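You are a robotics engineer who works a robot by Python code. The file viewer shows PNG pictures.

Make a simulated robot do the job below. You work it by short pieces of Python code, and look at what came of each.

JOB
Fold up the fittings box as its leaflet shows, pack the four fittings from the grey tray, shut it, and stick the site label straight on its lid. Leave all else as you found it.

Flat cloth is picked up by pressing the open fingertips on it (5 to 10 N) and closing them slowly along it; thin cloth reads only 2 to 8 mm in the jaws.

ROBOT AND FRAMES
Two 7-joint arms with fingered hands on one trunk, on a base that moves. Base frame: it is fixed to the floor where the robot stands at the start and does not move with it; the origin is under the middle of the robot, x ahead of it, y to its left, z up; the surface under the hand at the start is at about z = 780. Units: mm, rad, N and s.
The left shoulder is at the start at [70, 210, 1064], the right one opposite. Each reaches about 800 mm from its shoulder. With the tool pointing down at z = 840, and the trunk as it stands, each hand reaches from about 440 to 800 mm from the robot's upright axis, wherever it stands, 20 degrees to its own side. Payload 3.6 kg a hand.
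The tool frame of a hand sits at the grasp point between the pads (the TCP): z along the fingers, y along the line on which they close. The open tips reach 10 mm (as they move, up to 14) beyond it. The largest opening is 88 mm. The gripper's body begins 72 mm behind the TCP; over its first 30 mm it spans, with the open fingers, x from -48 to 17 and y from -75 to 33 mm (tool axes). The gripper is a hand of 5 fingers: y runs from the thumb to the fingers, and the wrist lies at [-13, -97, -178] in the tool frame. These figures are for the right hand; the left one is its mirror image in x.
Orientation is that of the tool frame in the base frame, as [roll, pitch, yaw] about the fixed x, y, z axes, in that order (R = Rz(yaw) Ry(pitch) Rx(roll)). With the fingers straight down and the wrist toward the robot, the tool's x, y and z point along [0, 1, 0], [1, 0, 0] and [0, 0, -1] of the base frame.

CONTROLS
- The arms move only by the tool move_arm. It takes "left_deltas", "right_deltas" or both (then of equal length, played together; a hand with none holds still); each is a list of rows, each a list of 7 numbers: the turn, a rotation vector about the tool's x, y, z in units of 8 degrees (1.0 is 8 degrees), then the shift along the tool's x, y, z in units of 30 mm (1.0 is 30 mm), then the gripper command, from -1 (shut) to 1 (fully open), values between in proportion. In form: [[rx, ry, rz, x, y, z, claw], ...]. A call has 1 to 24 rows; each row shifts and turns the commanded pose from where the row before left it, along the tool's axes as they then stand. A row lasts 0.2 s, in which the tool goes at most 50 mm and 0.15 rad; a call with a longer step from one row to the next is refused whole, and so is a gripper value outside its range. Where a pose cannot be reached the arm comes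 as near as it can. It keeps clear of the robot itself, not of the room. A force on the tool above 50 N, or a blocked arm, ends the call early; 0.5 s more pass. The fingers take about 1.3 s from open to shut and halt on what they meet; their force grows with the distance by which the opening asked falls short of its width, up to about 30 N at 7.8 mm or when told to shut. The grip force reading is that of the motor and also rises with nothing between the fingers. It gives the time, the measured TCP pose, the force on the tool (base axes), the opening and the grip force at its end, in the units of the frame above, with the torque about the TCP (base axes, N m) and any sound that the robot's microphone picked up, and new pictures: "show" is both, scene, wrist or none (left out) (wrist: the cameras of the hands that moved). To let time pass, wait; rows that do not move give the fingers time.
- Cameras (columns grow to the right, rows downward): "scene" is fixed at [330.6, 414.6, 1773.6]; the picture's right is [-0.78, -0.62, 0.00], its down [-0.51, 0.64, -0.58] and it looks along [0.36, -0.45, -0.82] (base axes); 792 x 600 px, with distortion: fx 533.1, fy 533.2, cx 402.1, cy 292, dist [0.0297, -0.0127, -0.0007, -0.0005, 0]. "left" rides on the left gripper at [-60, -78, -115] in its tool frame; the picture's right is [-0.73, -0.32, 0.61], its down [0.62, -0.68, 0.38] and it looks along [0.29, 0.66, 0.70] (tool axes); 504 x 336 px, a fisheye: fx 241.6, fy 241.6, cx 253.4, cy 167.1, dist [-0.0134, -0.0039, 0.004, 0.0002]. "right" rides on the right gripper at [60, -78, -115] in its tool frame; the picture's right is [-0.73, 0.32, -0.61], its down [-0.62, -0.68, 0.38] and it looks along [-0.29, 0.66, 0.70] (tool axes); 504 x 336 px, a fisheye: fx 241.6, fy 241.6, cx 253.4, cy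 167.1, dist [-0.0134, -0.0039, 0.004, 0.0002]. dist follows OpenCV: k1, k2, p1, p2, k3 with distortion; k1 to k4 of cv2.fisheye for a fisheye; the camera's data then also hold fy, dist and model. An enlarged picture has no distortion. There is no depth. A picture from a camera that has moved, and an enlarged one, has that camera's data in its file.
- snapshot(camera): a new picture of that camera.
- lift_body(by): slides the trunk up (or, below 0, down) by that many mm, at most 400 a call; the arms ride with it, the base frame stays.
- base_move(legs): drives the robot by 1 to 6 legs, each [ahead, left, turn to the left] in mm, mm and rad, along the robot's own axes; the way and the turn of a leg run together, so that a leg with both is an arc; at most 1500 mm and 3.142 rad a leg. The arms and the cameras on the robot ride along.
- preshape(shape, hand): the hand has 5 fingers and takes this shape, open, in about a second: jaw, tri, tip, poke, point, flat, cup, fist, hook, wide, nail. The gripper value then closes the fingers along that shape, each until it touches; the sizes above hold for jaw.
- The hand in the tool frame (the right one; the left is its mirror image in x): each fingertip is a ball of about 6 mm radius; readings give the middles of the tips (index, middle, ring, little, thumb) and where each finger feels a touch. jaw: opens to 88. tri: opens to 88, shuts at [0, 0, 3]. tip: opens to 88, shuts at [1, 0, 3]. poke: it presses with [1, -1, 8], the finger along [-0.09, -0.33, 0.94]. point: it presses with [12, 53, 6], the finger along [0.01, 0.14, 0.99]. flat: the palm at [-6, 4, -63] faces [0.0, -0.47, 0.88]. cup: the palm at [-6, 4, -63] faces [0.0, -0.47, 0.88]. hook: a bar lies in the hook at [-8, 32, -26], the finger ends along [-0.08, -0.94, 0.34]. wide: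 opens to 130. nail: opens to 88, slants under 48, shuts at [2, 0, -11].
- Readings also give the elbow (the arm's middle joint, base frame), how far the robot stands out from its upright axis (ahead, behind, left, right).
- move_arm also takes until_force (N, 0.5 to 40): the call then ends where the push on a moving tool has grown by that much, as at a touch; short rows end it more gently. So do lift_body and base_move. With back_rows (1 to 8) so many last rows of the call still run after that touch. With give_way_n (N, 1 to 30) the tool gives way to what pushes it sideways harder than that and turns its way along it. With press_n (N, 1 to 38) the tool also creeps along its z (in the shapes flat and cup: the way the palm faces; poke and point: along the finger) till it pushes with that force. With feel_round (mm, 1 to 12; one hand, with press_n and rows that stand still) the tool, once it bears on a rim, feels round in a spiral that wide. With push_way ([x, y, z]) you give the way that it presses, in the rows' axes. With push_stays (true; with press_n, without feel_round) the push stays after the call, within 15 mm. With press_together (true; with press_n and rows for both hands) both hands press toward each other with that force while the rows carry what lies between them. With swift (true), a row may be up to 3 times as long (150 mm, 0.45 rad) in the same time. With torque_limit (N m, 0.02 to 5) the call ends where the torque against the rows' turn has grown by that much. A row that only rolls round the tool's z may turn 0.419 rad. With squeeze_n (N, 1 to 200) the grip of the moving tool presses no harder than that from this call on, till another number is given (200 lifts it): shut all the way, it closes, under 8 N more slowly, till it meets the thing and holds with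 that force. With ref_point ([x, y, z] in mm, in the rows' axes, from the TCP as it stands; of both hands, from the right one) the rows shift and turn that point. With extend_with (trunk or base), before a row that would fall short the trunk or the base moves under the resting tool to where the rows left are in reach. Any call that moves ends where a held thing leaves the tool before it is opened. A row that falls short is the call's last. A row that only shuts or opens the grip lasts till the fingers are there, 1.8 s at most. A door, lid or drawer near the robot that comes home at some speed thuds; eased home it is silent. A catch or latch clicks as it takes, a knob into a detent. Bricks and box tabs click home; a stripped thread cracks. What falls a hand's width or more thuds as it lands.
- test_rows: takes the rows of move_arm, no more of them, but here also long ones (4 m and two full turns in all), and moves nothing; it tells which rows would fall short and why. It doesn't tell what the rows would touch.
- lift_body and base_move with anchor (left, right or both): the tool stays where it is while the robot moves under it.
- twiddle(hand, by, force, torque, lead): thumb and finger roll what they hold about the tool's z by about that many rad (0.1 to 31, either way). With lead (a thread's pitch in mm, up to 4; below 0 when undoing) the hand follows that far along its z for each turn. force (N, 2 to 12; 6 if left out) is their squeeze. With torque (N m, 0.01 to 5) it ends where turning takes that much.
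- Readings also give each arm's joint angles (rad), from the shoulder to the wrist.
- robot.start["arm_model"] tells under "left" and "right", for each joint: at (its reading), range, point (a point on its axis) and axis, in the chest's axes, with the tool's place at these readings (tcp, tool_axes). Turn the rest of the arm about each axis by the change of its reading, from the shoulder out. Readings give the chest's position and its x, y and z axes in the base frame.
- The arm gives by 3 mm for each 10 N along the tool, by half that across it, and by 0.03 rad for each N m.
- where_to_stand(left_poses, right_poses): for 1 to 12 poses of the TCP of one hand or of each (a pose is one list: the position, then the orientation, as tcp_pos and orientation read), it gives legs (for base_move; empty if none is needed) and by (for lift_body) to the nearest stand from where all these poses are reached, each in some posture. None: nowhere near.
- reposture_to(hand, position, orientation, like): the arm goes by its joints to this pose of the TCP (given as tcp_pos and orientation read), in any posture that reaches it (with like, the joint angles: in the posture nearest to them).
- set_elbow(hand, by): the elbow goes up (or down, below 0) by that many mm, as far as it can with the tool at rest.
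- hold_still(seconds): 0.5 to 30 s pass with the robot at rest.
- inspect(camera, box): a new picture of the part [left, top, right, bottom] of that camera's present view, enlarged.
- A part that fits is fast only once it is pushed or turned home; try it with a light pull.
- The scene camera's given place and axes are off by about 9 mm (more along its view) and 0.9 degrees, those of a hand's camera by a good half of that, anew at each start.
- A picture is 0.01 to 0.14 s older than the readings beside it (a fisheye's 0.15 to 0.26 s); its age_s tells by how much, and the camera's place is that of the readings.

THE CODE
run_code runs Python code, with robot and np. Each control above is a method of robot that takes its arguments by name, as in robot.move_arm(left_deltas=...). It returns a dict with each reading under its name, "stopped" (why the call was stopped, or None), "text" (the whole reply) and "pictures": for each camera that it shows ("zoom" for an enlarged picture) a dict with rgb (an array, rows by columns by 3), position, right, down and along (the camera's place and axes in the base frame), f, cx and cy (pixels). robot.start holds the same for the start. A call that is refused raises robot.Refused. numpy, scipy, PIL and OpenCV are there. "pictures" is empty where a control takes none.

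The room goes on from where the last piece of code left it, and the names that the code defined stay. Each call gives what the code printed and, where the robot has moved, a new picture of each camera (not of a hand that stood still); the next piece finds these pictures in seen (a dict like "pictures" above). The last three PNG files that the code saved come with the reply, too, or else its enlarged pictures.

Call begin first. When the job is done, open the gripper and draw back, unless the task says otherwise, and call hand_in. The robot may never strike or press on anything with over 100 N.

Request:
begin()

```text
The code runs in /workdir/runs/start0.
t: 0.0
left_tcp_pos: [558.7, 106.8, 1061.9]
left_orientation: [-3.14, 0.001, 1.572]
left_force: [0.4, -0.1, 0.4]
left_moment: [0.0, -0.02, 0.0]
left_grip_width: 87.7
left_gripper_force: 0.1
left_shape: jaw
left_fingertips: [[-5.0, 49.6, 2.2], [9.0, 50.3, 2.9], [23.4, 50.2, 0.5], [35.6, 48.0, -16.0], [0.2, -49.3, 0.9]]
left_joint angles: [2.065, 0.616, -1.662, 1.712, 1.421, -1.412, 1.114]
left_elbow: [305.9, 365.4, 1188.0]
right_tcp_pos: [498.9, -272.2, 1044.6]
right_orientation: [-3.141, 0.001, 1.57]
right_force: [0.1, -0.3, 0.6]
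right_moment: [0.02, 0.01, -0.02]
right_grip_width: 87.6
right_gripper_force: 0.0
right_shape: jaw
right_fingertips: [[4.7, 48.6, 2.0], [-8.8, 50.7, 3.5], [-23.1, 49.6, -0.1], [-35.9, 47.8, -15.8], [0.6, -50.7, 1.2]]
right_joint angles: [-0.297, 2.248, 0.506, 1.995, 1.74, -0.934, 0.836]
right_elbow: [153.7, -441.0, 1247.8]
trunk travel left (down, up): [-600.0, 340.0]
robot x, y, heading: [1.3, 2.4, -0.003]
stands out: [622.0, 267.0, 429.0, 520.0]
chest position: [2.9, -1.3, 1063.5]
chest axes: [[1.0, 0.0, -0.0026], [0.0, 1.0, 0.0005], [0.0026, -0.0005, 1.0]]
at 0 s; pictures: scene, right, left
```

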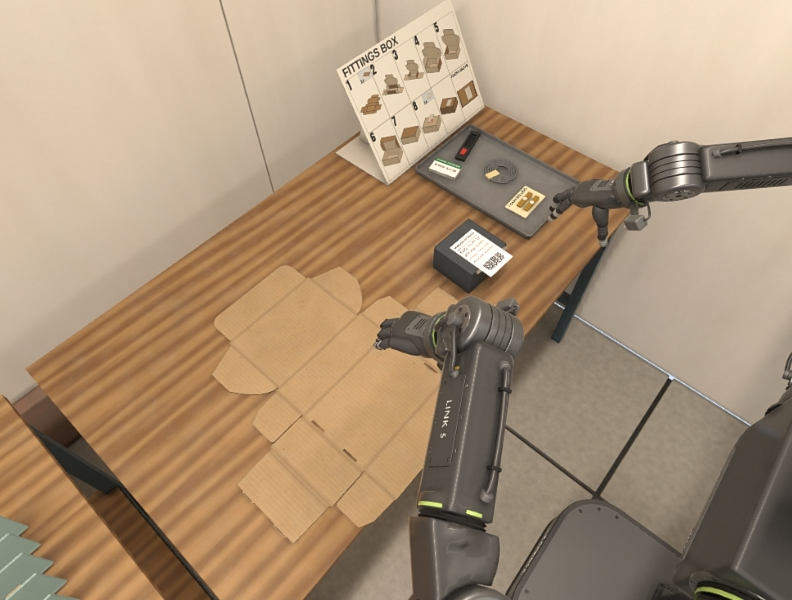

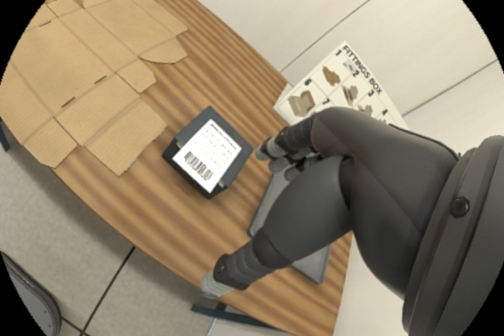

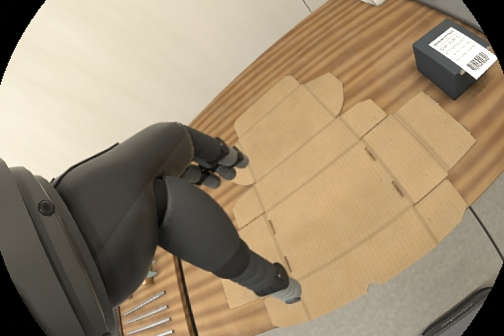

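```python
from PIL import Image
import os, cv2
print(os.getcwd())
print(robot.start.keys())
r=robot.inspect(camera="scene", box=[325,0,505,190])
print(r['text'])
z=r['pictures']['zoom']
print({k:(v if k!='rgb' else v.shape) for k,v in z.items()})
Image.fromarray(z['rgb']).save('leaf.png')
r=robot.inspect(camera="scene", box=[400,110,600,300])
Image.fromarray(r['pictures']['zoom']['rgb']).save('tray.png')
print(robot.start['arm_model'])
```

```text
/workdir/runs/start0
dict_keys(['stopped', 'text', 't', 'left_tcp_pos', 'left_orientation', 'left_force', 'left_moment', 'left_grip_width', 'left_gripper_force', 'left_shape', 'left_fingertips', 'left_joint angles', 'left_elbow', 'right_tcp_pos', 'right_orientation', 'right_force', 'right_moment', 'right_grip_width', 'right_gripper_force', 'right_shape', 'right_fingertips', 'right_joint angles', 'right_elbow', 'trunk travel left (down, up)', 'robot x, y, heading', 'stands out', 'chest position', 'chest axes', 'pictures', 'arm_model'])
3.20 times; it has an f, cx and cy of its own
{'position': array([ 330.6,  414.6, 1773.6]), 'right': array([-0.7817, -0.6236,  0.    ]), 'down': array([-0.5101,  0.6395, -0.5752]), 'along': array([ 0.3587, -0.4496, -0.818 ]), 'f': 1705.1, 'cx': 354.7, 'cy': 925.6, 'age_s': 0.108, 'rgb': (600, 792, 3)}
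{'left': {'at': [2.06455, 0.61697, -1.66103, 1.71217, 1.41983, -1.41232, 1.113], 'range': [[-1.15192, 2.96706], [-0.40143, 2.56563], [-2.56563, 2.56563], [0.03491, 2.51327], [-2.86234, 2.86234], [-1.41372, 1.41372], [-3.00197, 3.00197]], 'point': [[67.2, 142.9, 0.2], [67.2, 210.8, 0.2], [133.2, 264.1, 35.9], [303.2, 364.7, 125.0], [367.4, 295.6, 149.9], [455.1, 120.2, 177.5], [488.4, 120.1, 133.7]], 'axis': [[0.0, -1.0, 0.0005], [-0.4763, 0.0005, 0.8793], [-0.7172, -0.5788, -0.3882], [0.4285, 0.073, -0.9006], [-0.443, 0.8857, -0.139], [-0.7141, -0.4423, -0.5426], [-0.6052, 0.0003, 0.7961]], 'slides': [False, False, False, False, False, False, False], 'tcp': [552.8, 107.5, 0.1], 'tool_axes': [[0.0, 1.0, -0.0005], [1.0, 0.0, 0.0042], [0.0042, -0.0005, -1.0]]}, 'right': {'at': [-0.29688, 2.24729, 0.50562, 1.99404, 1.7394, -0.9334, 0.83619], 'range': [[-1.15192, 2.96706], [-0.40143, 2.56563], [-2.56563, 2.56563], [0.03491, 2.51327], [-2.86234, 2.86234], [-1.41372, 1.41372], [-3.00197, 3.00197]], 'point': [[67.2, -141.8, 0.4], [67.2, -209.7, 0.4], [83.9, -281.5, 55.6], [150.5, -440.0, 187.5], [240.1, -401.5, 190.9], [396.3, -283.3, 161.5], [429.6, -283.3, 117.7]], 'axis': [[0.0, -1.0, 0.0005], [-0.957, 0.0002, 0.2901], [0.1816, -0.7794, 0.5996], [-0.2656, 0.5482, 0.793], [0.7886, 0.5967, -0.1483], [0.5912, -0.6697, 0.4493], [0.605, -0.0001, -0.7962]], 'slides': [False, False, False, False, False, False, False], 'tcp': [493.9, -270.7, -15.9], 'tool_axes': [[-0.0005, 1.0, -0.0005], [1.0, 0.0005, 0.004], [0.004, -0.0005, -1.0]]}}
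at 0 s; pictures: leaf.png, tray.png
```

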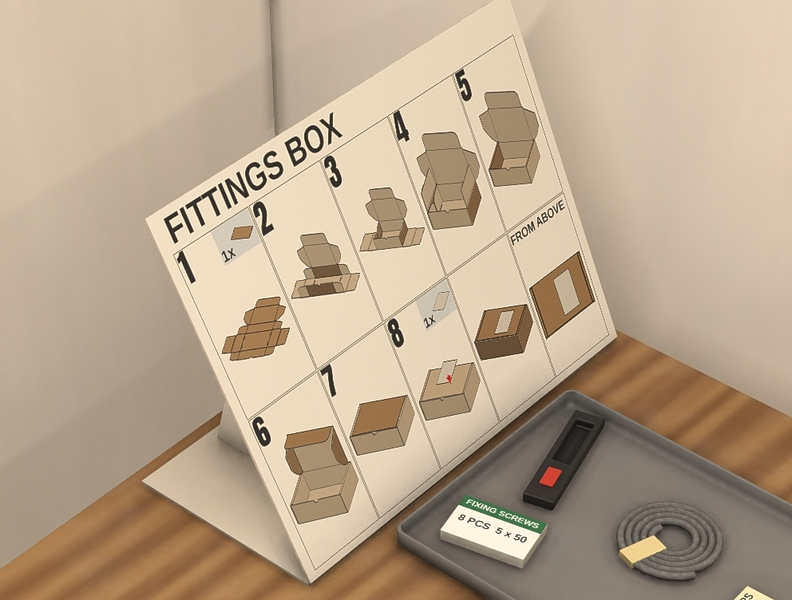

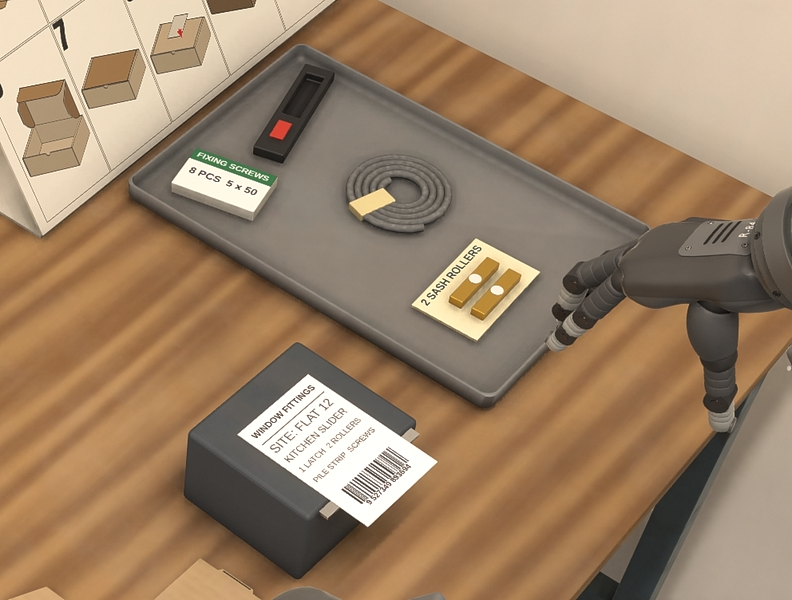

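```python
def zoom(cam, box, name=None):
    r=robot.inspect(camera=cam, box=[float(b) for b in box])
    z=r['pictures']['zoom']
    if name: Image.fromarray(z['rgb']).save(name)
    return z
z=zoom('scene',[345,45,435,130],'a.png')
z=zoom('scene',[400,10,490,100],'b.png')
z=zoom('scene',[365,85,490,180],'c.png')
```

```text
at 0 s; pictures: a.png, b.png, c.png
```

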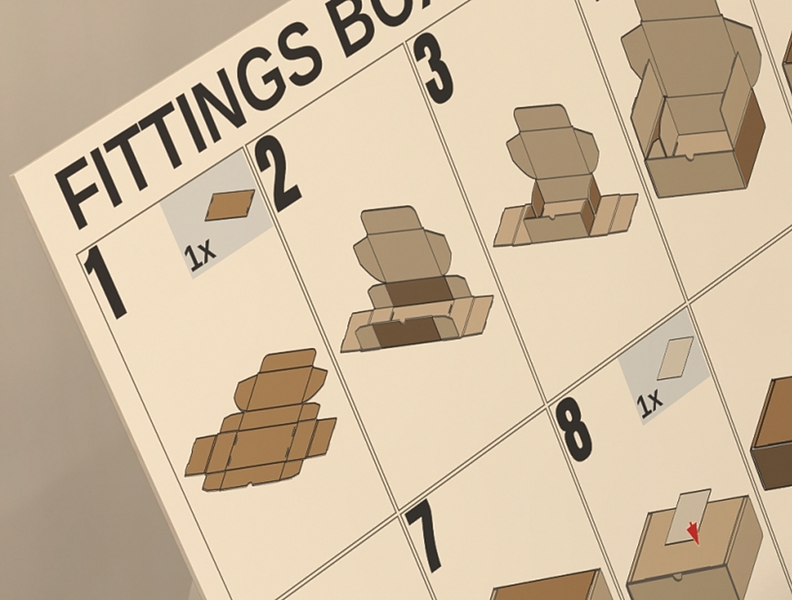

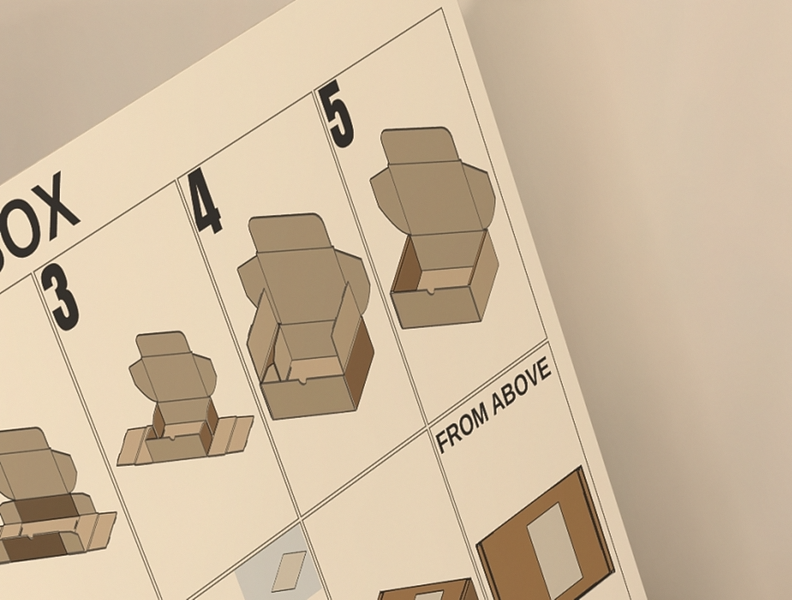

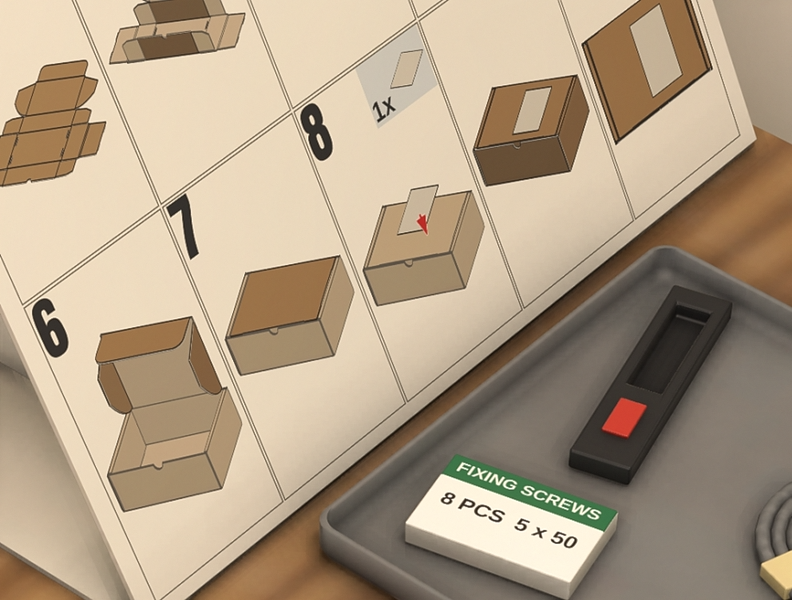

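```python
def ray(p, u, v):
    # pinhole pic (zoom)
    d=p['along']+p['right']*(u-p['cx'])/p['f']+p['down']*(v-p['cy'])/p.get('fy',p['f'])
    return d/np.linalg.norm(d)
def rayd(p,u,v):
    if 'dist' in p and p['dist'] is not None:
        K=np.array([[p['f'],0,p['cx']],[0,p.get('fy',p['f']),p['cy']],[0,0,1.]])
        pt=np.array([[[u,v]]],float)
        if 'fish' in str(p.get('model','')):
            x,y=cv2.fisheye.undistortPoints(pt,K,np.array(p['dist'],float))[0,0]
        else:
            x,y=cv2.undistortPoints(pt,K,np.array(p['dist'],float))[0,0]
        d=p['along']+p['right']*x+p['down']*y
        return d/np.linalg.norm(d)
    return ray(p,u,v)
def hit(p,u,v,z=780):
    d=rayd(p,u,v); o=np.array(p['position'])
    return o+d*(z-o[2])/d[2]
def proj(p,P):
    P=np.atleast_2d(np.array(P,float))-np.array(p['position'])
    X=np.stack([P@p['right'],P@p['down'],P@p['along']],1)
    K=np.array([[p['f'],0,p['cx']],[0,p.get('fy',p['f']),p['cy']],[0,0,1.]])
    if 'dist' in p and p['dist'] is not None:
        if 'fish' in str(p.get('model','')):
            r=np.hypot(X[:,0],X[:,1]); th=np.arctan2(r,X[:,2]); k=p['dist']
            td=th*(1+k[0]*th**2+k[1]*th**4+k[2]*th**6+k[3]*th**8)
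            s=td/np.maximum(r,1e-9)
            return np.stack([K[0,0]*X[:,0]*s+K[0,2],K[1,1]*X[:,1]*s+K[1,2]],1)
        x=X[:,0]/X[:,2]; y=X[:,1]/X[:,2]; k1,k2,p1,p2,k3=p['dist']; r2=x*x+y*y
        rad=1+k1*r2+k2*r2**2+k3*r2**3
        xd=x*rad+2*p1*x*y+p2*(r2+2*x*x); yd=y*rad+p1*(r2+2*y*y)+2*p2*x*y
        return np.stack([K[0,0]*xd+K[0,2],K[1,1]*yd+K[1,2]],1)
    return np.stack([K[0,0]*X[:,0]/X[:,2]+K[0,2],K[1,1]*X[:,1]/X[:,2]+K[1,2]],1)
def ortho(p,x0,x1,y0,y1,z=780,s=2.0,grid=50):
    # top view: up = +x, left = +y
    H=int((x1-x0)*s); W=int((y1-y0)*s)
    xs=x1-(np.arange(H)+0.5)/s; ys=y1-(np.arange(W)+0.5)/s
    XX,YY=np.meshgrid(xs,ys,indexing='ij')
    P=np.stack([XX.ravel(),YY.ravel(),np.full(XX.size,z)],1)
    uv=proj(p,P).astype(np.float32)
    im=cv2.remap(np.ascontiguousarray(p['rgb']),uv[:,0].reshape(H,W),uv[:,1].reshape(H,W),cv2.INTER_CUBIC)
    if grid:
        for x in range(int(np.ceil(x0/grid)*grid),int(x1)+1,grid):
            r=int((x1-x)*s); cv2.line(im,(0,r),(12,r),(0,0,255),1); cv2.putText(im,str(x),(14,r+4),0,0.4,(0,0,255),1)
            for y in range(int(np.ceil(y0/grid)*grid),int(y1)+1,grid):
                c=int((y1-y)*s); cv2.drawMarker(im,(c,r),(0,0,255),cv2.MARKER_CROSS,5,1)
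        for y in range(int(np.ceil(y0/grid)*grid),int(y1)+1,grid):
            c=int((y1-y)*s); cv2.putText(im,str(y),(c-12,12),0,0.4,(0,0,255),1)
    return im
for c in ('scene','left','right'):
    p=robot.start['pictures'][c]; print(c,{k:v for k,v in p.items() if k!='rgb'})
z=zoom('scene',[325,0,505,190])
src=np.float32([[176,254],[514,36],[609,340],[307,578]])
dst=np.float32([[20,20],[1380,20],[1380,880],[20,880]])
Image.fromarray(cv2.warpPerspective(z['rgb'],cv2.getPerspectiveTransform(src,dst),(1400,900),flags=cv2.INTER_CUBIC)).save('a.png')
zb=zoom('scene',[190,250,500,550],'b.png')
Image.fromarray(ortho(zb,350,950,-150,500,s=1.8)).save('c.png')
```

```text
scene {'position': array([ 330.6,  414.6, 1773.6]), 'right': array([-0.7817, -0.6236,  0.    ]), 'down': array([-0.5101,  0.6395, -0.5752]), 'along': array([ 0.3587, -0.4496, -0.818 ]), 'f': 533.1, 'cx': 402.1, 'cy': 292.0, 'fy': 533.2, 'dist': array([ 0.0297, -0.0127, -0.0007, -0.0005,  0.    ]), 'model': 'radial', 'age_s': 0.108}
left {'position': array([ 479.4,   46.5, 1178. ]), 'right': array([-0.3249, -0.7252, -0.607 ]), 'down': array([-0.6808,  0.6248, -0.3822]), 'along': array([ 0.6564,  0.2891, -0.6968]), 'f': 241.6, 'cx': 253.4, 'cy': 167.1, 'fy': 241.6, 'dist': array([-0.0134, -0.0039,  0.004 ,  0.0002]), 'model': 'fisheye', 'age_s': 0.231}
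right {'position': array([ 421. , -210.8, 1159.1]), 'right': array([ 0.3251, -0.7263,  0.6057]), 'down': array([-0.6812, -0.6241, -0.3827]), 'along': array([ 0.656 , -0.2882, -0.6975]), 'f': 241.6, 'cx': 253.4, 'cy': 167.1, 'fy': 241.6, 'dist': array([-0.0134, -0.0039,  0.004 ,  0.0002]), 'model': 'fisheye', 'age_s': 0.212}
at 0 s; pictures: a.png, b.png, c.png
```

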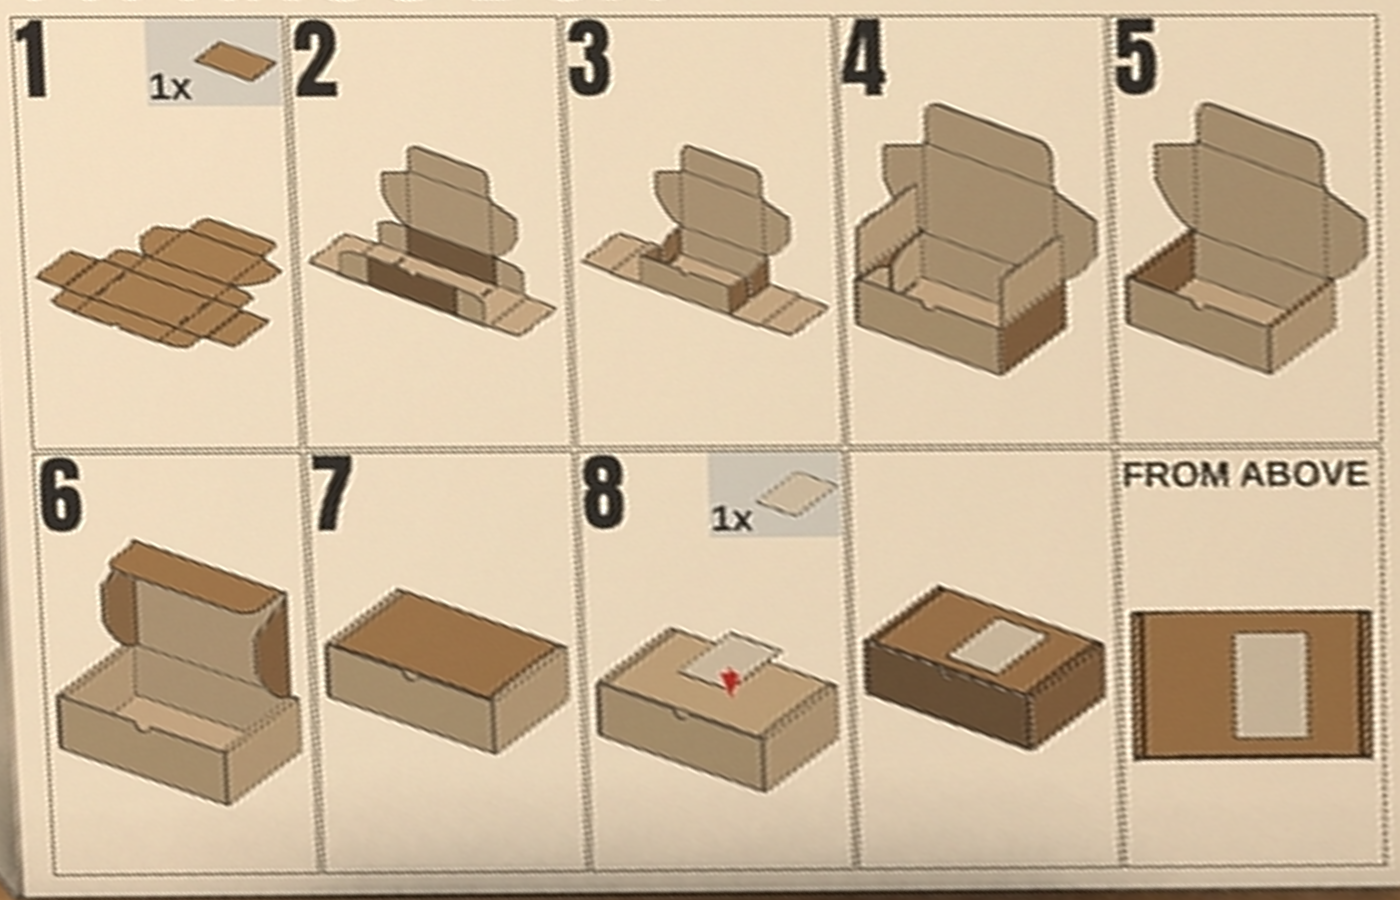

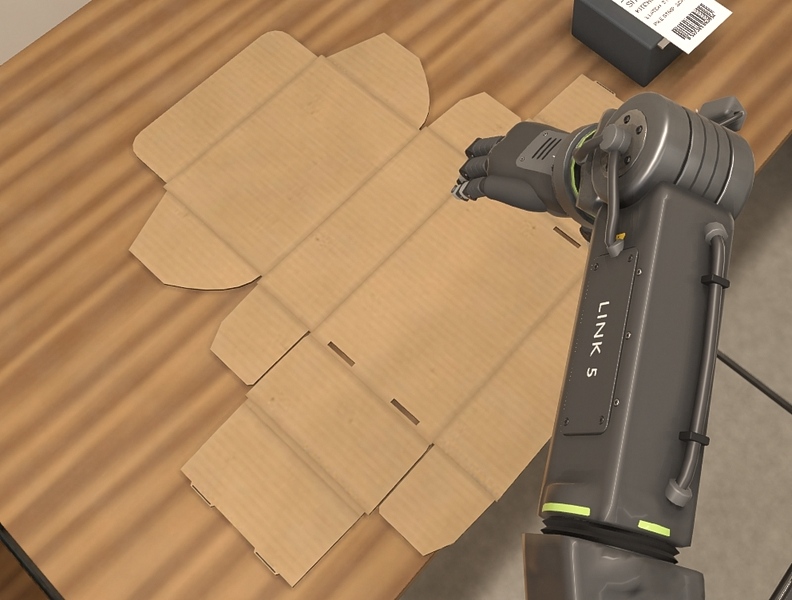

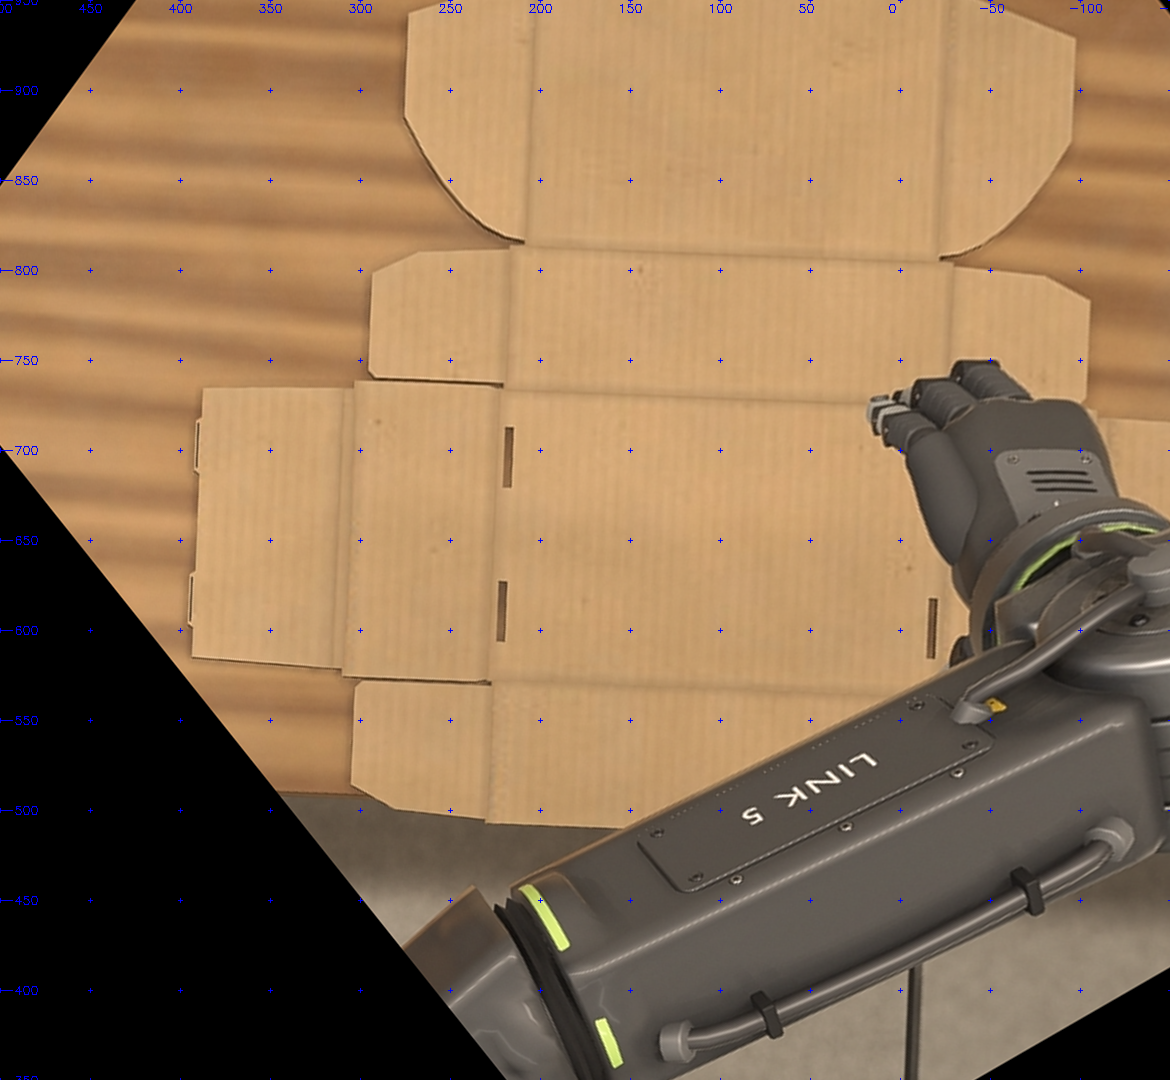

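```python
S0=robot.start['pictures']
Image.fromarray(ortho(S0['scene'],400,1300,-800,700,s=1.0,grid=100)).save('a.png')
zl=zoom('left',[200,50,504,336],'b.png')
Image.fromarray(ortho(zl,450,1100,-280,450,s=1.6)).save('c.png')
```

```text
at 0 s; pictures: a.png, b.png, c.png
```

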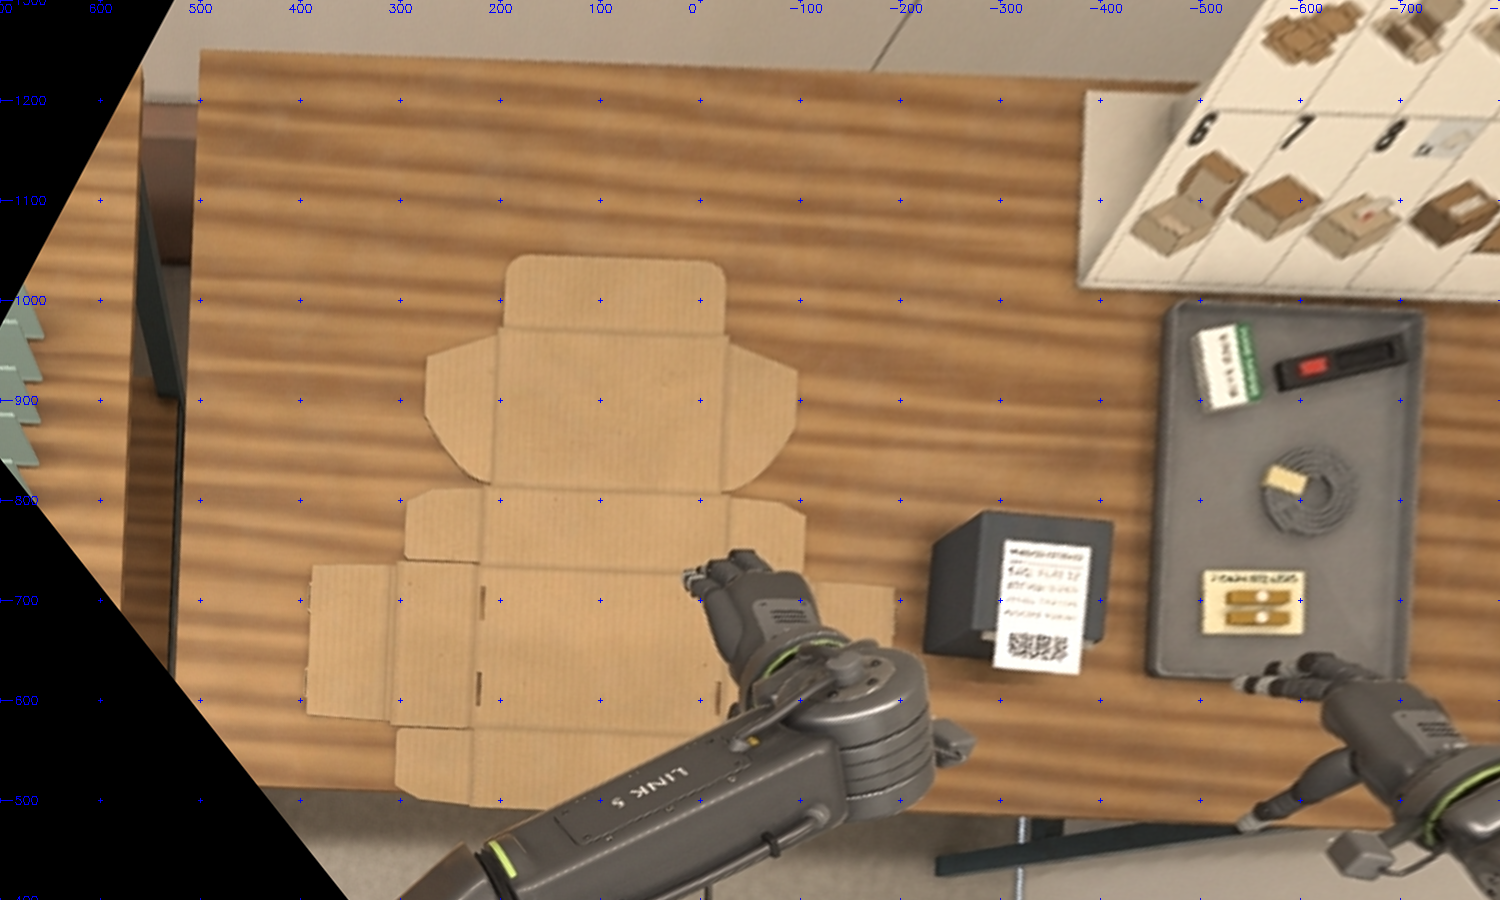

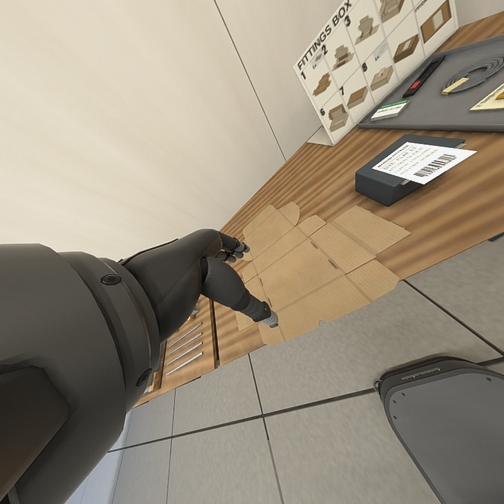

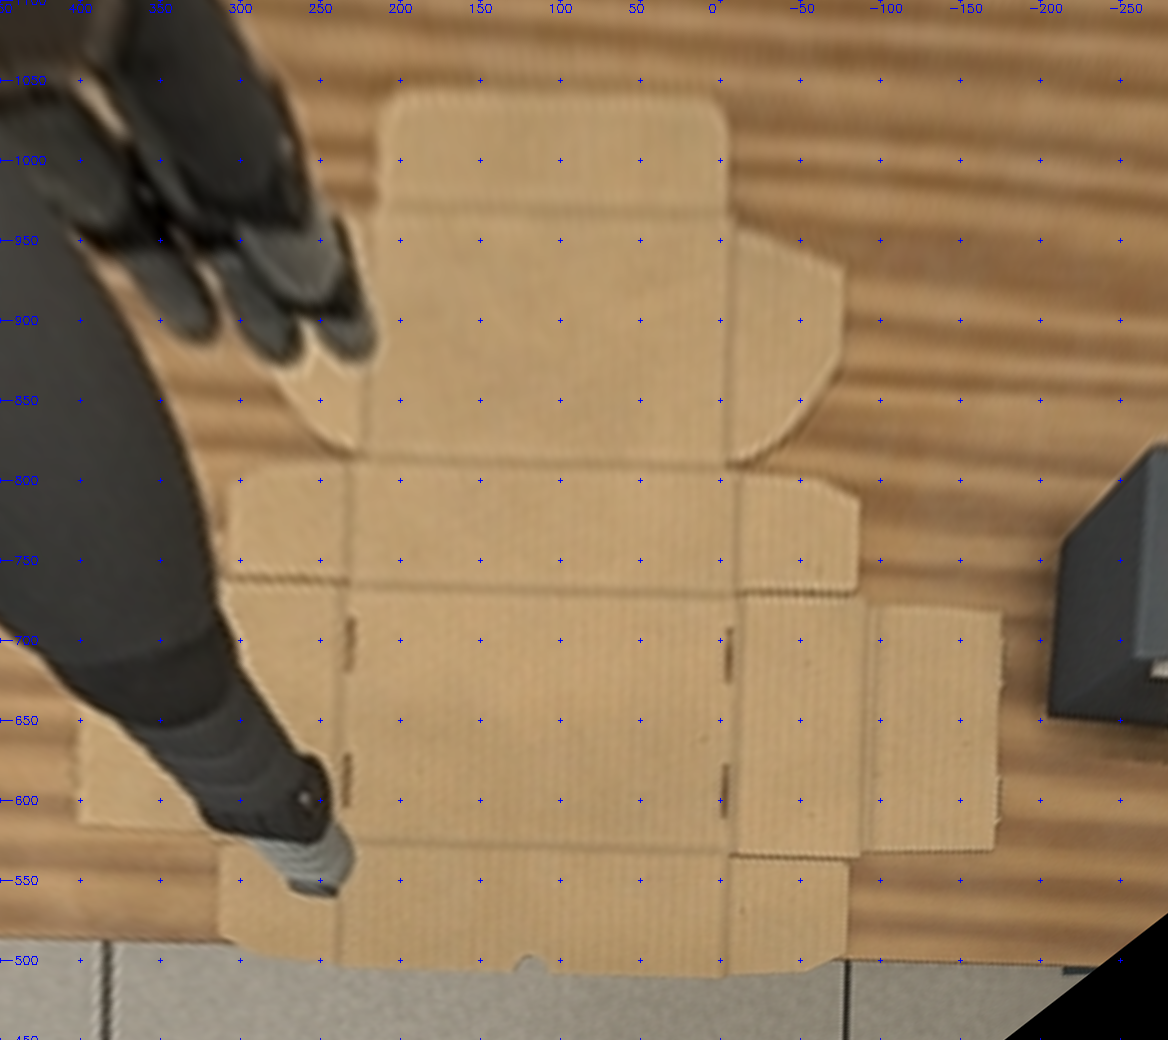

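```python
lib = r'''
import numpy as np, cv2, json
from PIL import Image
from scipy.spatial.transform import Rotation as Rot, Slerp
from scipy.optimize import least_squares
A=lambda *a: np.array(a,float) if len(a)>1 else np.array(a[0],float)
def unit(v):
    v=np.array(v,float); return v/np.linalg.norm(v)
def rpy2R(o): return Rot.from_euler('xyz',o).as_matrix()
def R2rpy(R): return Rot.from_matrix(R).as_euler('xyz')
def Rax(ax,deg): return Rot.from_rotvec(unit(ax)*np.radians(deg)).as_matrix()
Rx=lambda d:Rax([1,0,0],d)
Ry=lambda d:Rax([0,1,0],d)
Rz=lambda d:Rax([0,0,1],d)
RD=np.array([[0,1,0],[1,0,0],[0,0,-1.]]).T
def Ryz(y,z):
    z=unit(z); y=A(y)-z*np.dot(y,z); y=unit(y); return np.stack([np.cross(y,z),y,z],1)
ST={}
GR={'left':1.0,'right':1.0}
PIC={}
def upd(r):
    for k,v in r.items():
        if k not in('pictures','text'): ST[k]=v
    ST['text']=r.get('text')
    for k,v in (r.get('pictures') or {}).items(): PIC[k]=v
    return r
def pose(h): return A(ST[h+'_tcp_pos']), rpy2R(ST[h+'_orientation'])
def tips(h):
    p,R=pose(h); return p+A(ST[h+'_fingertips'])@R.T
def rep(hs=('left','right'),extra=True):
    if isinstance(hs,str): hs=(hs,)
    for h in hs:
        s=f"{h[0].upper()} p{np.round(ST[h+'_tcp_pos'],1).tolist()} o{ST[h+'_orientation']} F{ST[h+'_force']} w{ST[h+'_grip_width']} gf{ST[h+'_gripper_force']}"
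        print(s)
    if ST.get('stopped'): print('  stopped:',ST['stopped'])
    if extra:
        for l in (ST.get('text') or '').split('\n'):
            k=l.split(':')[0]
            if k.startswith(('left_','right_')) and k.split('_',1)[1] in('tcp_pos','orientation','force','moment','grip_width','gripper_force','shape','fingertips','joint angles','elbow'): continue
            if k in('t','trunk travel left (down, up)','robot x, y, heading','stands out','chest position','chest axes'): continue
            if l.strip(): print('  >',l[:300])
def interp(p0,R0,p1,R1,n):
    rv=Rot.from_matrix(R0.T@R1).as_rotvec()
    return [(p0+(p1-p0)*(i+1)/n, R0@Rot.from_rotvec(rv*(i+1)/n).as_matrix()) for i in range(n)]
def nsteps(p0,R0,p1,R1,step,astep):
    a=np.linalg.norm(Rot.from_matrix(R0.T@R1).as_rotvec())
    return max(1,int(np.ceil(max(np.linalg.norm(p1-p0)/step,a/astep)-1e-6)))
def to_rows(p,R,seq,grips):
    rows=[]
    for (p1,R1),g in zip(seq,grips):
        rv=Rot.from_matrix(R.T@R1).as_rotvec()/np.radians(8); d=R.T@(p1-p)/30
        rows.append([float(x) for x in (*rv,*d,g)]); p,R=p1,R1
    return rows
def plan(left=None,right=None,step=25,astep=0.1,start=None):
    # each: list of waypoints (p,R[,grip]); equal count if both
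    W={h:w for h,w in(('left',left),('right',right)) if w is not None}
    for h in W:
        if isinstance(W[h],tuple): W[h]=[W[h]]
    cur={h:(start[h] if start and h in start else pose(h)) for h in W}; s0=dict(cur)
    g={h:GR[h] for h in W}
    seq={h:[] for h in W}; gs={h:[] for h in W}
    for i in range(len(next(iter(W.values())))):
        tg={h:(A(W[h][i][0]) if W[h][i][0] is not None else cur[h][0], W[h][i][1] if W[h][i][1] is not None else cur[h][1]) for h in W}
        n=max(nsteps(*cur[h],*tg[h],step,astep) for h in W)
        for h in W:
            g1=W[h][i][2] if len(W[h][i])>2 and W[h][i][2] is not None else g[h]
            seq[h]+=interp(*cur[h],*tg[h],n); gs[h]+=[float(g[h]+(g1-g[h])*(k+1)/n) for k in range(n)]
            cur[h]=tg[h]; g[h]=g1
    return {h:to_rows(*s0[h],seq[h],gs[h]) for h in W},seq
def go(left=None,right=None,step=25,astep=0.1,hold=0,quiet=False,start=None,**kw):
    rows,seq=plan(left,right,step,astep,start)
    for h in rows: rows[h]+=[[0,0,0,0,0,0,rows[h][-1][6]]]*hold
    n=len(next(iter(rows.values())))
    for i in range(0,n,24):
        args={h+'_deltas':rows[h][i:i+24] for h in rows}
        r=upd(robot.move_arm(**args,**kw))
        for h in rows: GR[h]=rows[h][min(i+24,n)-1][6]
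        if r['stopped']: break
    if not quiet: rep(tuple(rows))
    return r
def mv(h,p=None,R=None,g=None,**kw): return go(**{h:(p,R,g)},**kw)
def rel(h,d,g=None,**kw): return mv(h,pose(h)[0]+A(d),None,g,**kw)
def grip(h,g,n=1,quiet=False,**kw):
    r=upd(robot.move_arm(**{h+'_deltas':[[0,0,0,0,0,0,float(g)]]*n},**kw)); GR[h]=float(g)
    if not quiet: rep(h)
    return r
def shape(h,s):
    r=upd(robot.preshape(shape=s,hand=h)); GR[h]=1.0; return r
def test(left=None,right=None):
    W={h:([w] if isinstance(w,tuple) else w) for h,w in(('left',left),('right',right)) if w is not None}
    rows={h+'_deltas':to_rows(*pose(h),[(A(w[0]),w[1]) for w in W[h]],[GR[h]]*len(W[h])) for h in W}
    r=robot.test_rows(**rows); return r['text']
# ---- arm model
AM=robot.start['arm_model']
def fk(h,q):
    m=AM[h]; R=np.eye(3); t=np.zeros(3); pts=[]; axs=[]
    for i in range(7):
        P=R@A(m['point'][i])+t; ax=R@unit(m['axis'][i]); pts.append(P); axs.append(ax)
        Ri=Rot.from_rotvec(ax*(q[i]-m['at'][i])).as_matrix()
        R=Ri@R; t=Ri@(t-P)+P
    return R@A(m['tcp'])+t, R@A(m['tool_axes']).T, np.array(pts), np.array(axs)
def chest(): return A(ST['chest position']), A(ST['chest axes']).T
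def ik(h,p,R,q0=None,ch=None,marg=0.05,w=0.02):
    c,C=ch if ch is not None else chest()
    pc=C.T@(A(p)-c); Rc=C.T@R; rg=A(AM[h]['range'])
    q0=np.clip(A(q0 if q0 is not None else ST[h+'_joint angles']),rg[:,0]+marg+1e-3,rg[:,1]-marg-1e-3)
    def f(q):
        a,B,_,_=fk(h,q); return np.r_[(a-pc)/100,Rot.from_matrix(B@Rc.T).as_rotvec()*2,w*(q-q0)]
    def J(q):
        a,B,P,X=fk(h,q); return np.vstack([np.cross(X,a-P).T/100,X.T*2,w*np.eye(7)])
    s=least_squares(f,q0,jac=J,bounds=(rg[:,0]+marg,rg[:,1]-marg),max_nfev=60)
    a,B,P,_=fk(h,s.x)
    return s.x,np.linalg.norm(a-pc),np.degrees(np.linalg.norm(Rot.from_matrix(B@Rc.T).as_rotvec())),P@C.T+c
'''
open('lib.py','w').write(lib); exec(lib)
upd(robot.start)
np.set_printoptions(precision=1,suppress=True,linewidth=160)
for h in('left','right'):
    a,B,P,X=fk(h,ST[h+'_joint angles']); c,C=chest(); print(C@a+c, pose(h)[0]); print(P@C.T+c)
print({k:v for k,v in zl.items() if k!='rgb'})
r=upd(robot.lift_body(by=120)); print(r['text'])
```

```text
[ 555.5  105.8 1062. ] [ 558.7  106.8 1061.9]
[[  70.1  141.6 1063.6]
 [  70.1  209.5 1063.6]
 [ 136.2  262.7 1099.2]
 [ 306.5  363.1 1188. ]
 [ 370.8  293.9 1212.7]
 [ 458.5  118.4 1239.7]
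 [ 491.6  118.4 1195.8]]
[ 496.4 -271.6 1046. ] [ 498.9 -272.2 1044.6]
[[  70.1 -143.1 1063.7]
 [  70.1 -211.  1063.6]
 [  87.  -282.8 1118.8]
 [ 154.  -441.2 1250.5]
 [ 243.5 -402.6 1253.7]
 [ 399.5 -284.3 1223.8]
 [ 432.6 -284.2 1179.8]]
{'position': array([ 479.4,   46.5, 1178. ]), 'right': array([-0.3, -0.7, -0.6]), 'down': array([-0.7,  0.6, -0.4]), 'along': array([ 0.7,  0.3, -0.7]), 'f': 117.5, 'cx': 251.8, 'cy': 251.8, 'age_s': 0.231}
t: 1.9
left_tcp_pos: [557.4, 106.8, 1181.6]
left_orientation: [-3.14, -0.001, 1.572]
left_force: [-0.1, -0.3, 0.5]
left_moment: [0.03, 0.0, -0.03]
left_grip_width: 87.7
left_gripper_force: 0.0
left_shape: jaw
left_fingertips: [[-5.0, 49.6, 2.2], [9.0, 50.3, 2.9], [23.4, 50.2, 0.5], [35.6, 48.0, -16.0], [0.2, -49.3, 0.9]]
left_joint angles: [2.063, 0.618, -1.662, 1.714, 1.419, -1.412, 1.114]
left_elbow: [307.7, 364.9, 1309.1]
right_tcp_pos: [498.6, -271.2, 1164.3]
right_orientation: [-3.141, -0.001, 1.571]
right_force: [-0.3, -0.4, -0.4]
right_moment: [0.01, -0.02, 0.0]
right_grip_width: 87.6
right_gripper_force: 0.1
right_shape: jaw
right_fingertips: [[4.7, 48.6, 2.0], [-8.8, 50.7, 3.5], [-23.1, 49.6, -0.1], [-35.9, 47.8, -15.8], [0.6, -50.7, 1.2]]
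right_joint angles: [-0.298, 2.246, 0.503, 1.995, 1.738, -0.932, 0.836]
right_elbow: [156.6, -437.6, 1370.4]
trunk travel left (down, up): [-720.0, 220.0]
robot x, y, heading: [1.3, 2.4, -0.003]
stands out: [622.0, 267.0, 430.0, 521.0]
chest position: [2.7, -0.6, 1184.3]
chest axes: [[1.0, 0.0, -0.0024], [0.0, 1.0, 0.0004], [0.0024, -0.0004, 1.0]]
at 2 s; pictures: scene, right, left
```

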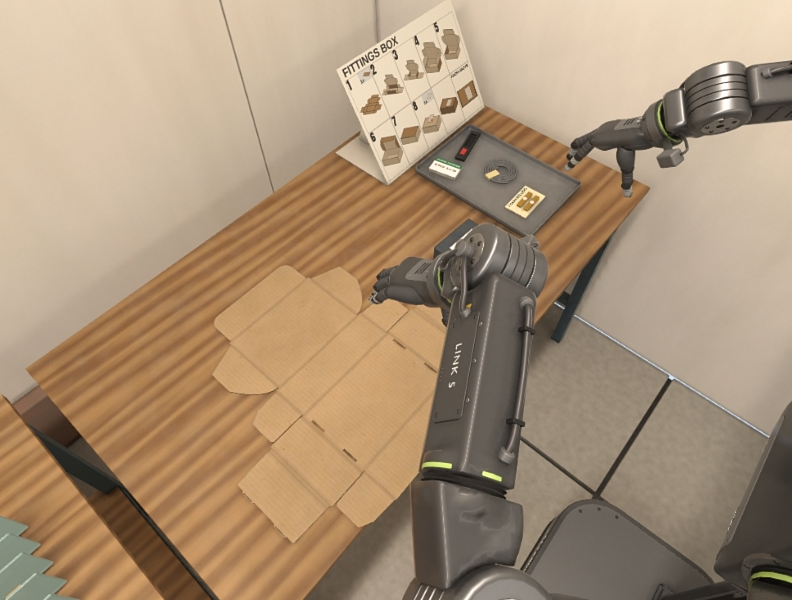

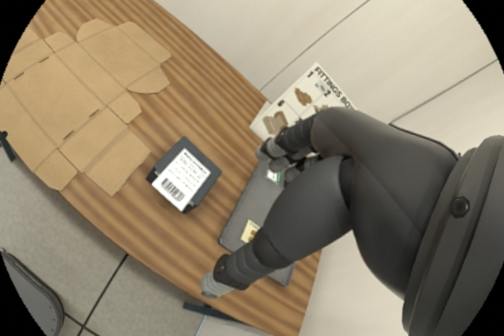

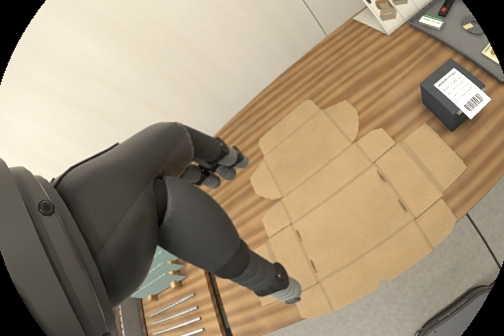

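```python
r=upd(robot.base_move(legs=[[40,108,0]])); print(r['text'])
for h,s in(('left',1),('right',-1)):
    for yaw in (0,30,60):
        p=A(620,110+s*220,1000); R=Rz(-s*yaw)@RD
        q,e,ea,P=ik(h,p,R); print(h,yaw,np.round(q,2).tolist(),round(e,1),round(ea,1),P[3],P[5])
```

```text
t: 4.0
left_tcp_pos: [598.8, 213.6, 1182.9]
left_orientation: [-3.14, -0.001, 1.572]
left_force: [0.2, -0.9, -0.6]
left_moment: [0.0, 0.0, 0.0]
left_grip_width: 87.7
left_gripper_force: 0.0
left_shape: jaw
left_fingertips: [[-5.0, 49.6, 2.2], [9.0, 50.3, 2.9], [23.4, 50.2, 0.5], [35.6, 48.0, -16.0], [0.2, -49.3, 0.9]]
left_joint angles: [2.065, 0.616, -1.662, 1.712, 1.421, -1.414, 1.112]
left_elbow: [345.4, 472.5, 1307.7]
right_tcp_pos: [540.4, -164.4, 1165.6]
right_orientation: [-3.141, -0.001, 1.571]
right_force: [-0.7, 0.2, -0.5]
right_moment: [0.03, 0.03, 0.0]
right_grip_width: 87.6
right_gripper_force: 0.1
right_shape: jaw
right_fingertips: [[4.7, 48.6, 2.0], [-8.8, 50.7, 3.5], [-23.1, 49.6, -0.1], [-35.9, 47.8, -15.8], [0.6, -50.7, 1.2]]
right_joint angles: [-0.298, 2.25, 0.506, 1.993, 1.742, -0.934, 0.836]
right_elbow: [196.1, -332.5, 1369.3]
trunk travel left (down, up): [-720.0, 220.0]
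robot x, y, heading: [41.8, 106.3, 0.005]
stands out: [623.0, 267.0, 429.0, 520.0]
chest position: [44.3, 106.3, 1183.6]
chest axes: [[1.0, 0.0007, -0.0026], [-0.0007, 1.0, 0.0006], [0.0026, -0.0006, 1.0]]
left 0 [1.78, 0.92, -1.86, 1.82, 1.1, -1.04, 1.07] 0.0 0.0 [ 315.8  545.  1218.9] [ 523.1  342.6 1177.8]
left 30 [1.7, 0.98, -1.76, 1.71, 1.48, -0.85, 0.25] 0.0 0.0 [ 303.8  557.  1203.3] [ 542.3  389.3 1177.8]
left 60 [1.48, 0.93, -1.46, 1.47, 1.85, -1.05, -0.59] 0.0 0.0 [ 317.9  545.3 1168.5] [ 582.3  420.2 1177.8]
right 0 [-0.89, 2.48, 0.6, 1.83, 1.27, -0.65, 1.3] 0.0 0.0 [ 323.  -279.  1323.3] [ 523.1 -122.7 1177.8]
right 30 [-0.97, 2.35, 0.69, 1.71, 1.79, -0.49, 0.24] 0.0 0.0 [ 312.9 -309.  1294.1] [ 542.3 -169.3 1177.8]
right 60 [-1.1, 2.35, 0.81, 1.48, 2.46, -0.71, -0.86] 0.1 0.0 [ 326.  -307.3 1269.8] [ 582.4 -200.1 1177.9]
at 4 s; pictures: scene, right, left
```

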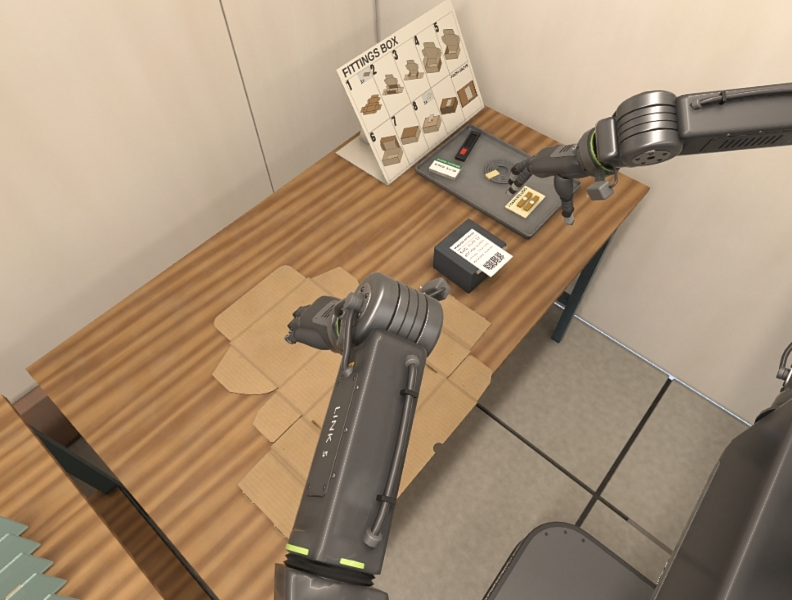

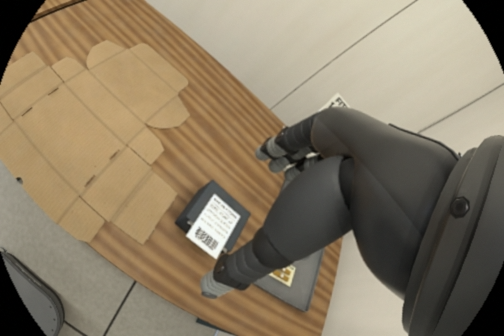

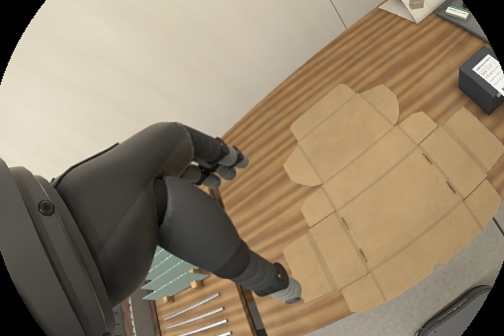

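```python
lib2=r'''
def iks(h,p,R,n=25,ch=None,seed=0,top=5,show=True):
    rg=A(AM[h]['range']); rs=np.random.RandomState(seed); out=[]
    for i in range(n):
        q0=rg[:,0]+(rg[:,1]-rg[:,0])*rs.uniform(0.1,0.9,7)
        q,e,ea,P=ik(h,p,R,q0,ch=ch,w=0.004)
        if e<2 and ea<1:
            m=np.minimum(q-rg[:,0],rg[:,1]-q).min(); out.append((m,q,P))
    out.sort(key=lambda t:-t[0])
    if show:
        for m,q,P in out[:top]: print(h,round(m,2),np.round(q,2).tolist(),'elb',np.round(P[3]),'wr',np.round(P[5]))
        if not out: print(h,'none')
    return out
'''
open('lib2.py','w').write(lib2); exec(lib2)
for h,s in(('left',1),('right',-1)):
    o=iks(h,A(640,110+s*200,950),Rz(-s*20)@RD,n=40,top=10)
```

```text
left 0.6 [1.72, 0.85, -1.96, 1.66, 1.27, -0.72, 0.64] elb [ 333.  530. 1207.] wr [ 553.  355. 1128.]
left 0.52 [1.47, 0.89, -1.61, 1.66, 1.17, -0.89, 0.56] elb [ 326.  537. 1161.] wr [ 553.  355. 1128.]
left 0.52 [1.46, 0.89, -1.59, 1.66, 1.17, -0.9, 0.55] elb [ 326.  537. 1159.] wr [ 553.  355. 1128.]
left 0.4 [1.42, 0.89, -1.53, 1.66, -1.99, 0.92, -2.6] elb [ 325.  537. 1152.] wr [ 553.  355. 1128.]
left 0.39 [1.39, 0.89, -1.5, 1.66, -2.0, 0.94, -2.61] elb [ 325.  537. 1147.] wr [ 553.  355. 1128.]
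left 0.38 [1.24, 0.87, -1.28, 1.66, 1.08, -1.03, 0.48] elb [ 321.  533. 1119.] wr [ 553.  355. 1128.]
left 0.37 [1.22, 0.86, -1.25, 1.66, 1.07, -1.04, 0.47] elb [ 321.  533. 1116.] wr [ 553.  355. 1128.]
left 0.27 [1.06, 0.82, -1.02, 1.66, 1.0, -1.15, 0.4] elb [ 318.  524. 1085.] wr [ 553.  355. 1128.]
left 0.25 [1.04, 0.81, -1.0, 1.66, 0.99, -1.16, 0.39] elb [ 318.  522. 1082.] wr [ 553.  355. 1128.]
left 0.25 [1.03, 0.8, -0.98, 1.66, 0.98, -1.17, 0.38] elb [ 317.  521. 1079.] wr [ 553.  355. 1128.]
right 0.59 [1.73, 0.84, -1.98, 1.66, 1.26, -0.72, 0.67] elb [ 336. -313. 1209.] wr [ 553. -135. 1128.]
right 0.53 [1.49, 0.88, -1.64, 1.66, 1.17, -0.88, 0.59] elb [ 330. -320. 1165.] wr [ 553. -135. 1128.]
right 0.51 [1.46, 0.88, -1.59, 1.66, 1.15, -0.9, 0.57] elb [ 329. -320. 1158.] wr [ 553. -135. 1128.]
right 0.42 [1.42, 0.88, -1.54, 1.66, -2.0, 0.93, -2.58] elb [ 328. -320. 1152.] wr [ 553. -135. 1128.]
right 0.41 [1.4, 0.88, -1.51, 1.66, -2.01, 0.94, -2.59] elb [ 328. -320. 1148.] wr [ 553. -135. 1128.]
right 0.38 [1.25, 0.86, -1.3, 1.66, 1.08, -1.03, 0.5] elb [ 325. -317. 1122.] wr [ 553. -135. 1128.]
right 0.36 [1.21, 0.85, -1.24, 1.66, 1.06, -1.06, 0.48] elb [ 324. -316. 1114.] wr [ 553. -135. 1128.]
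right 0.25 [1.04, 0.8, -1.0, 1.66, 0.98, -1.17, 0.4] elb [ 320. -306. 1081.] wr [ 553. -135. 1128.]
right 0.24 [1.04, 0.8, -0.99, 1.66, 0.98, -1.17, 0.4] elb [ 320. -305. 1080.] wr [ 553. -135. 1128.]
right 0.24 [1.03, 0.79, -0.99, 1.66, 0.97, -1.17, 0.4] elb [ 320. -305. 1079.] wr [ 553. -135. 1128.]
at 4 s; pictures: none, as the robot has not moved
```

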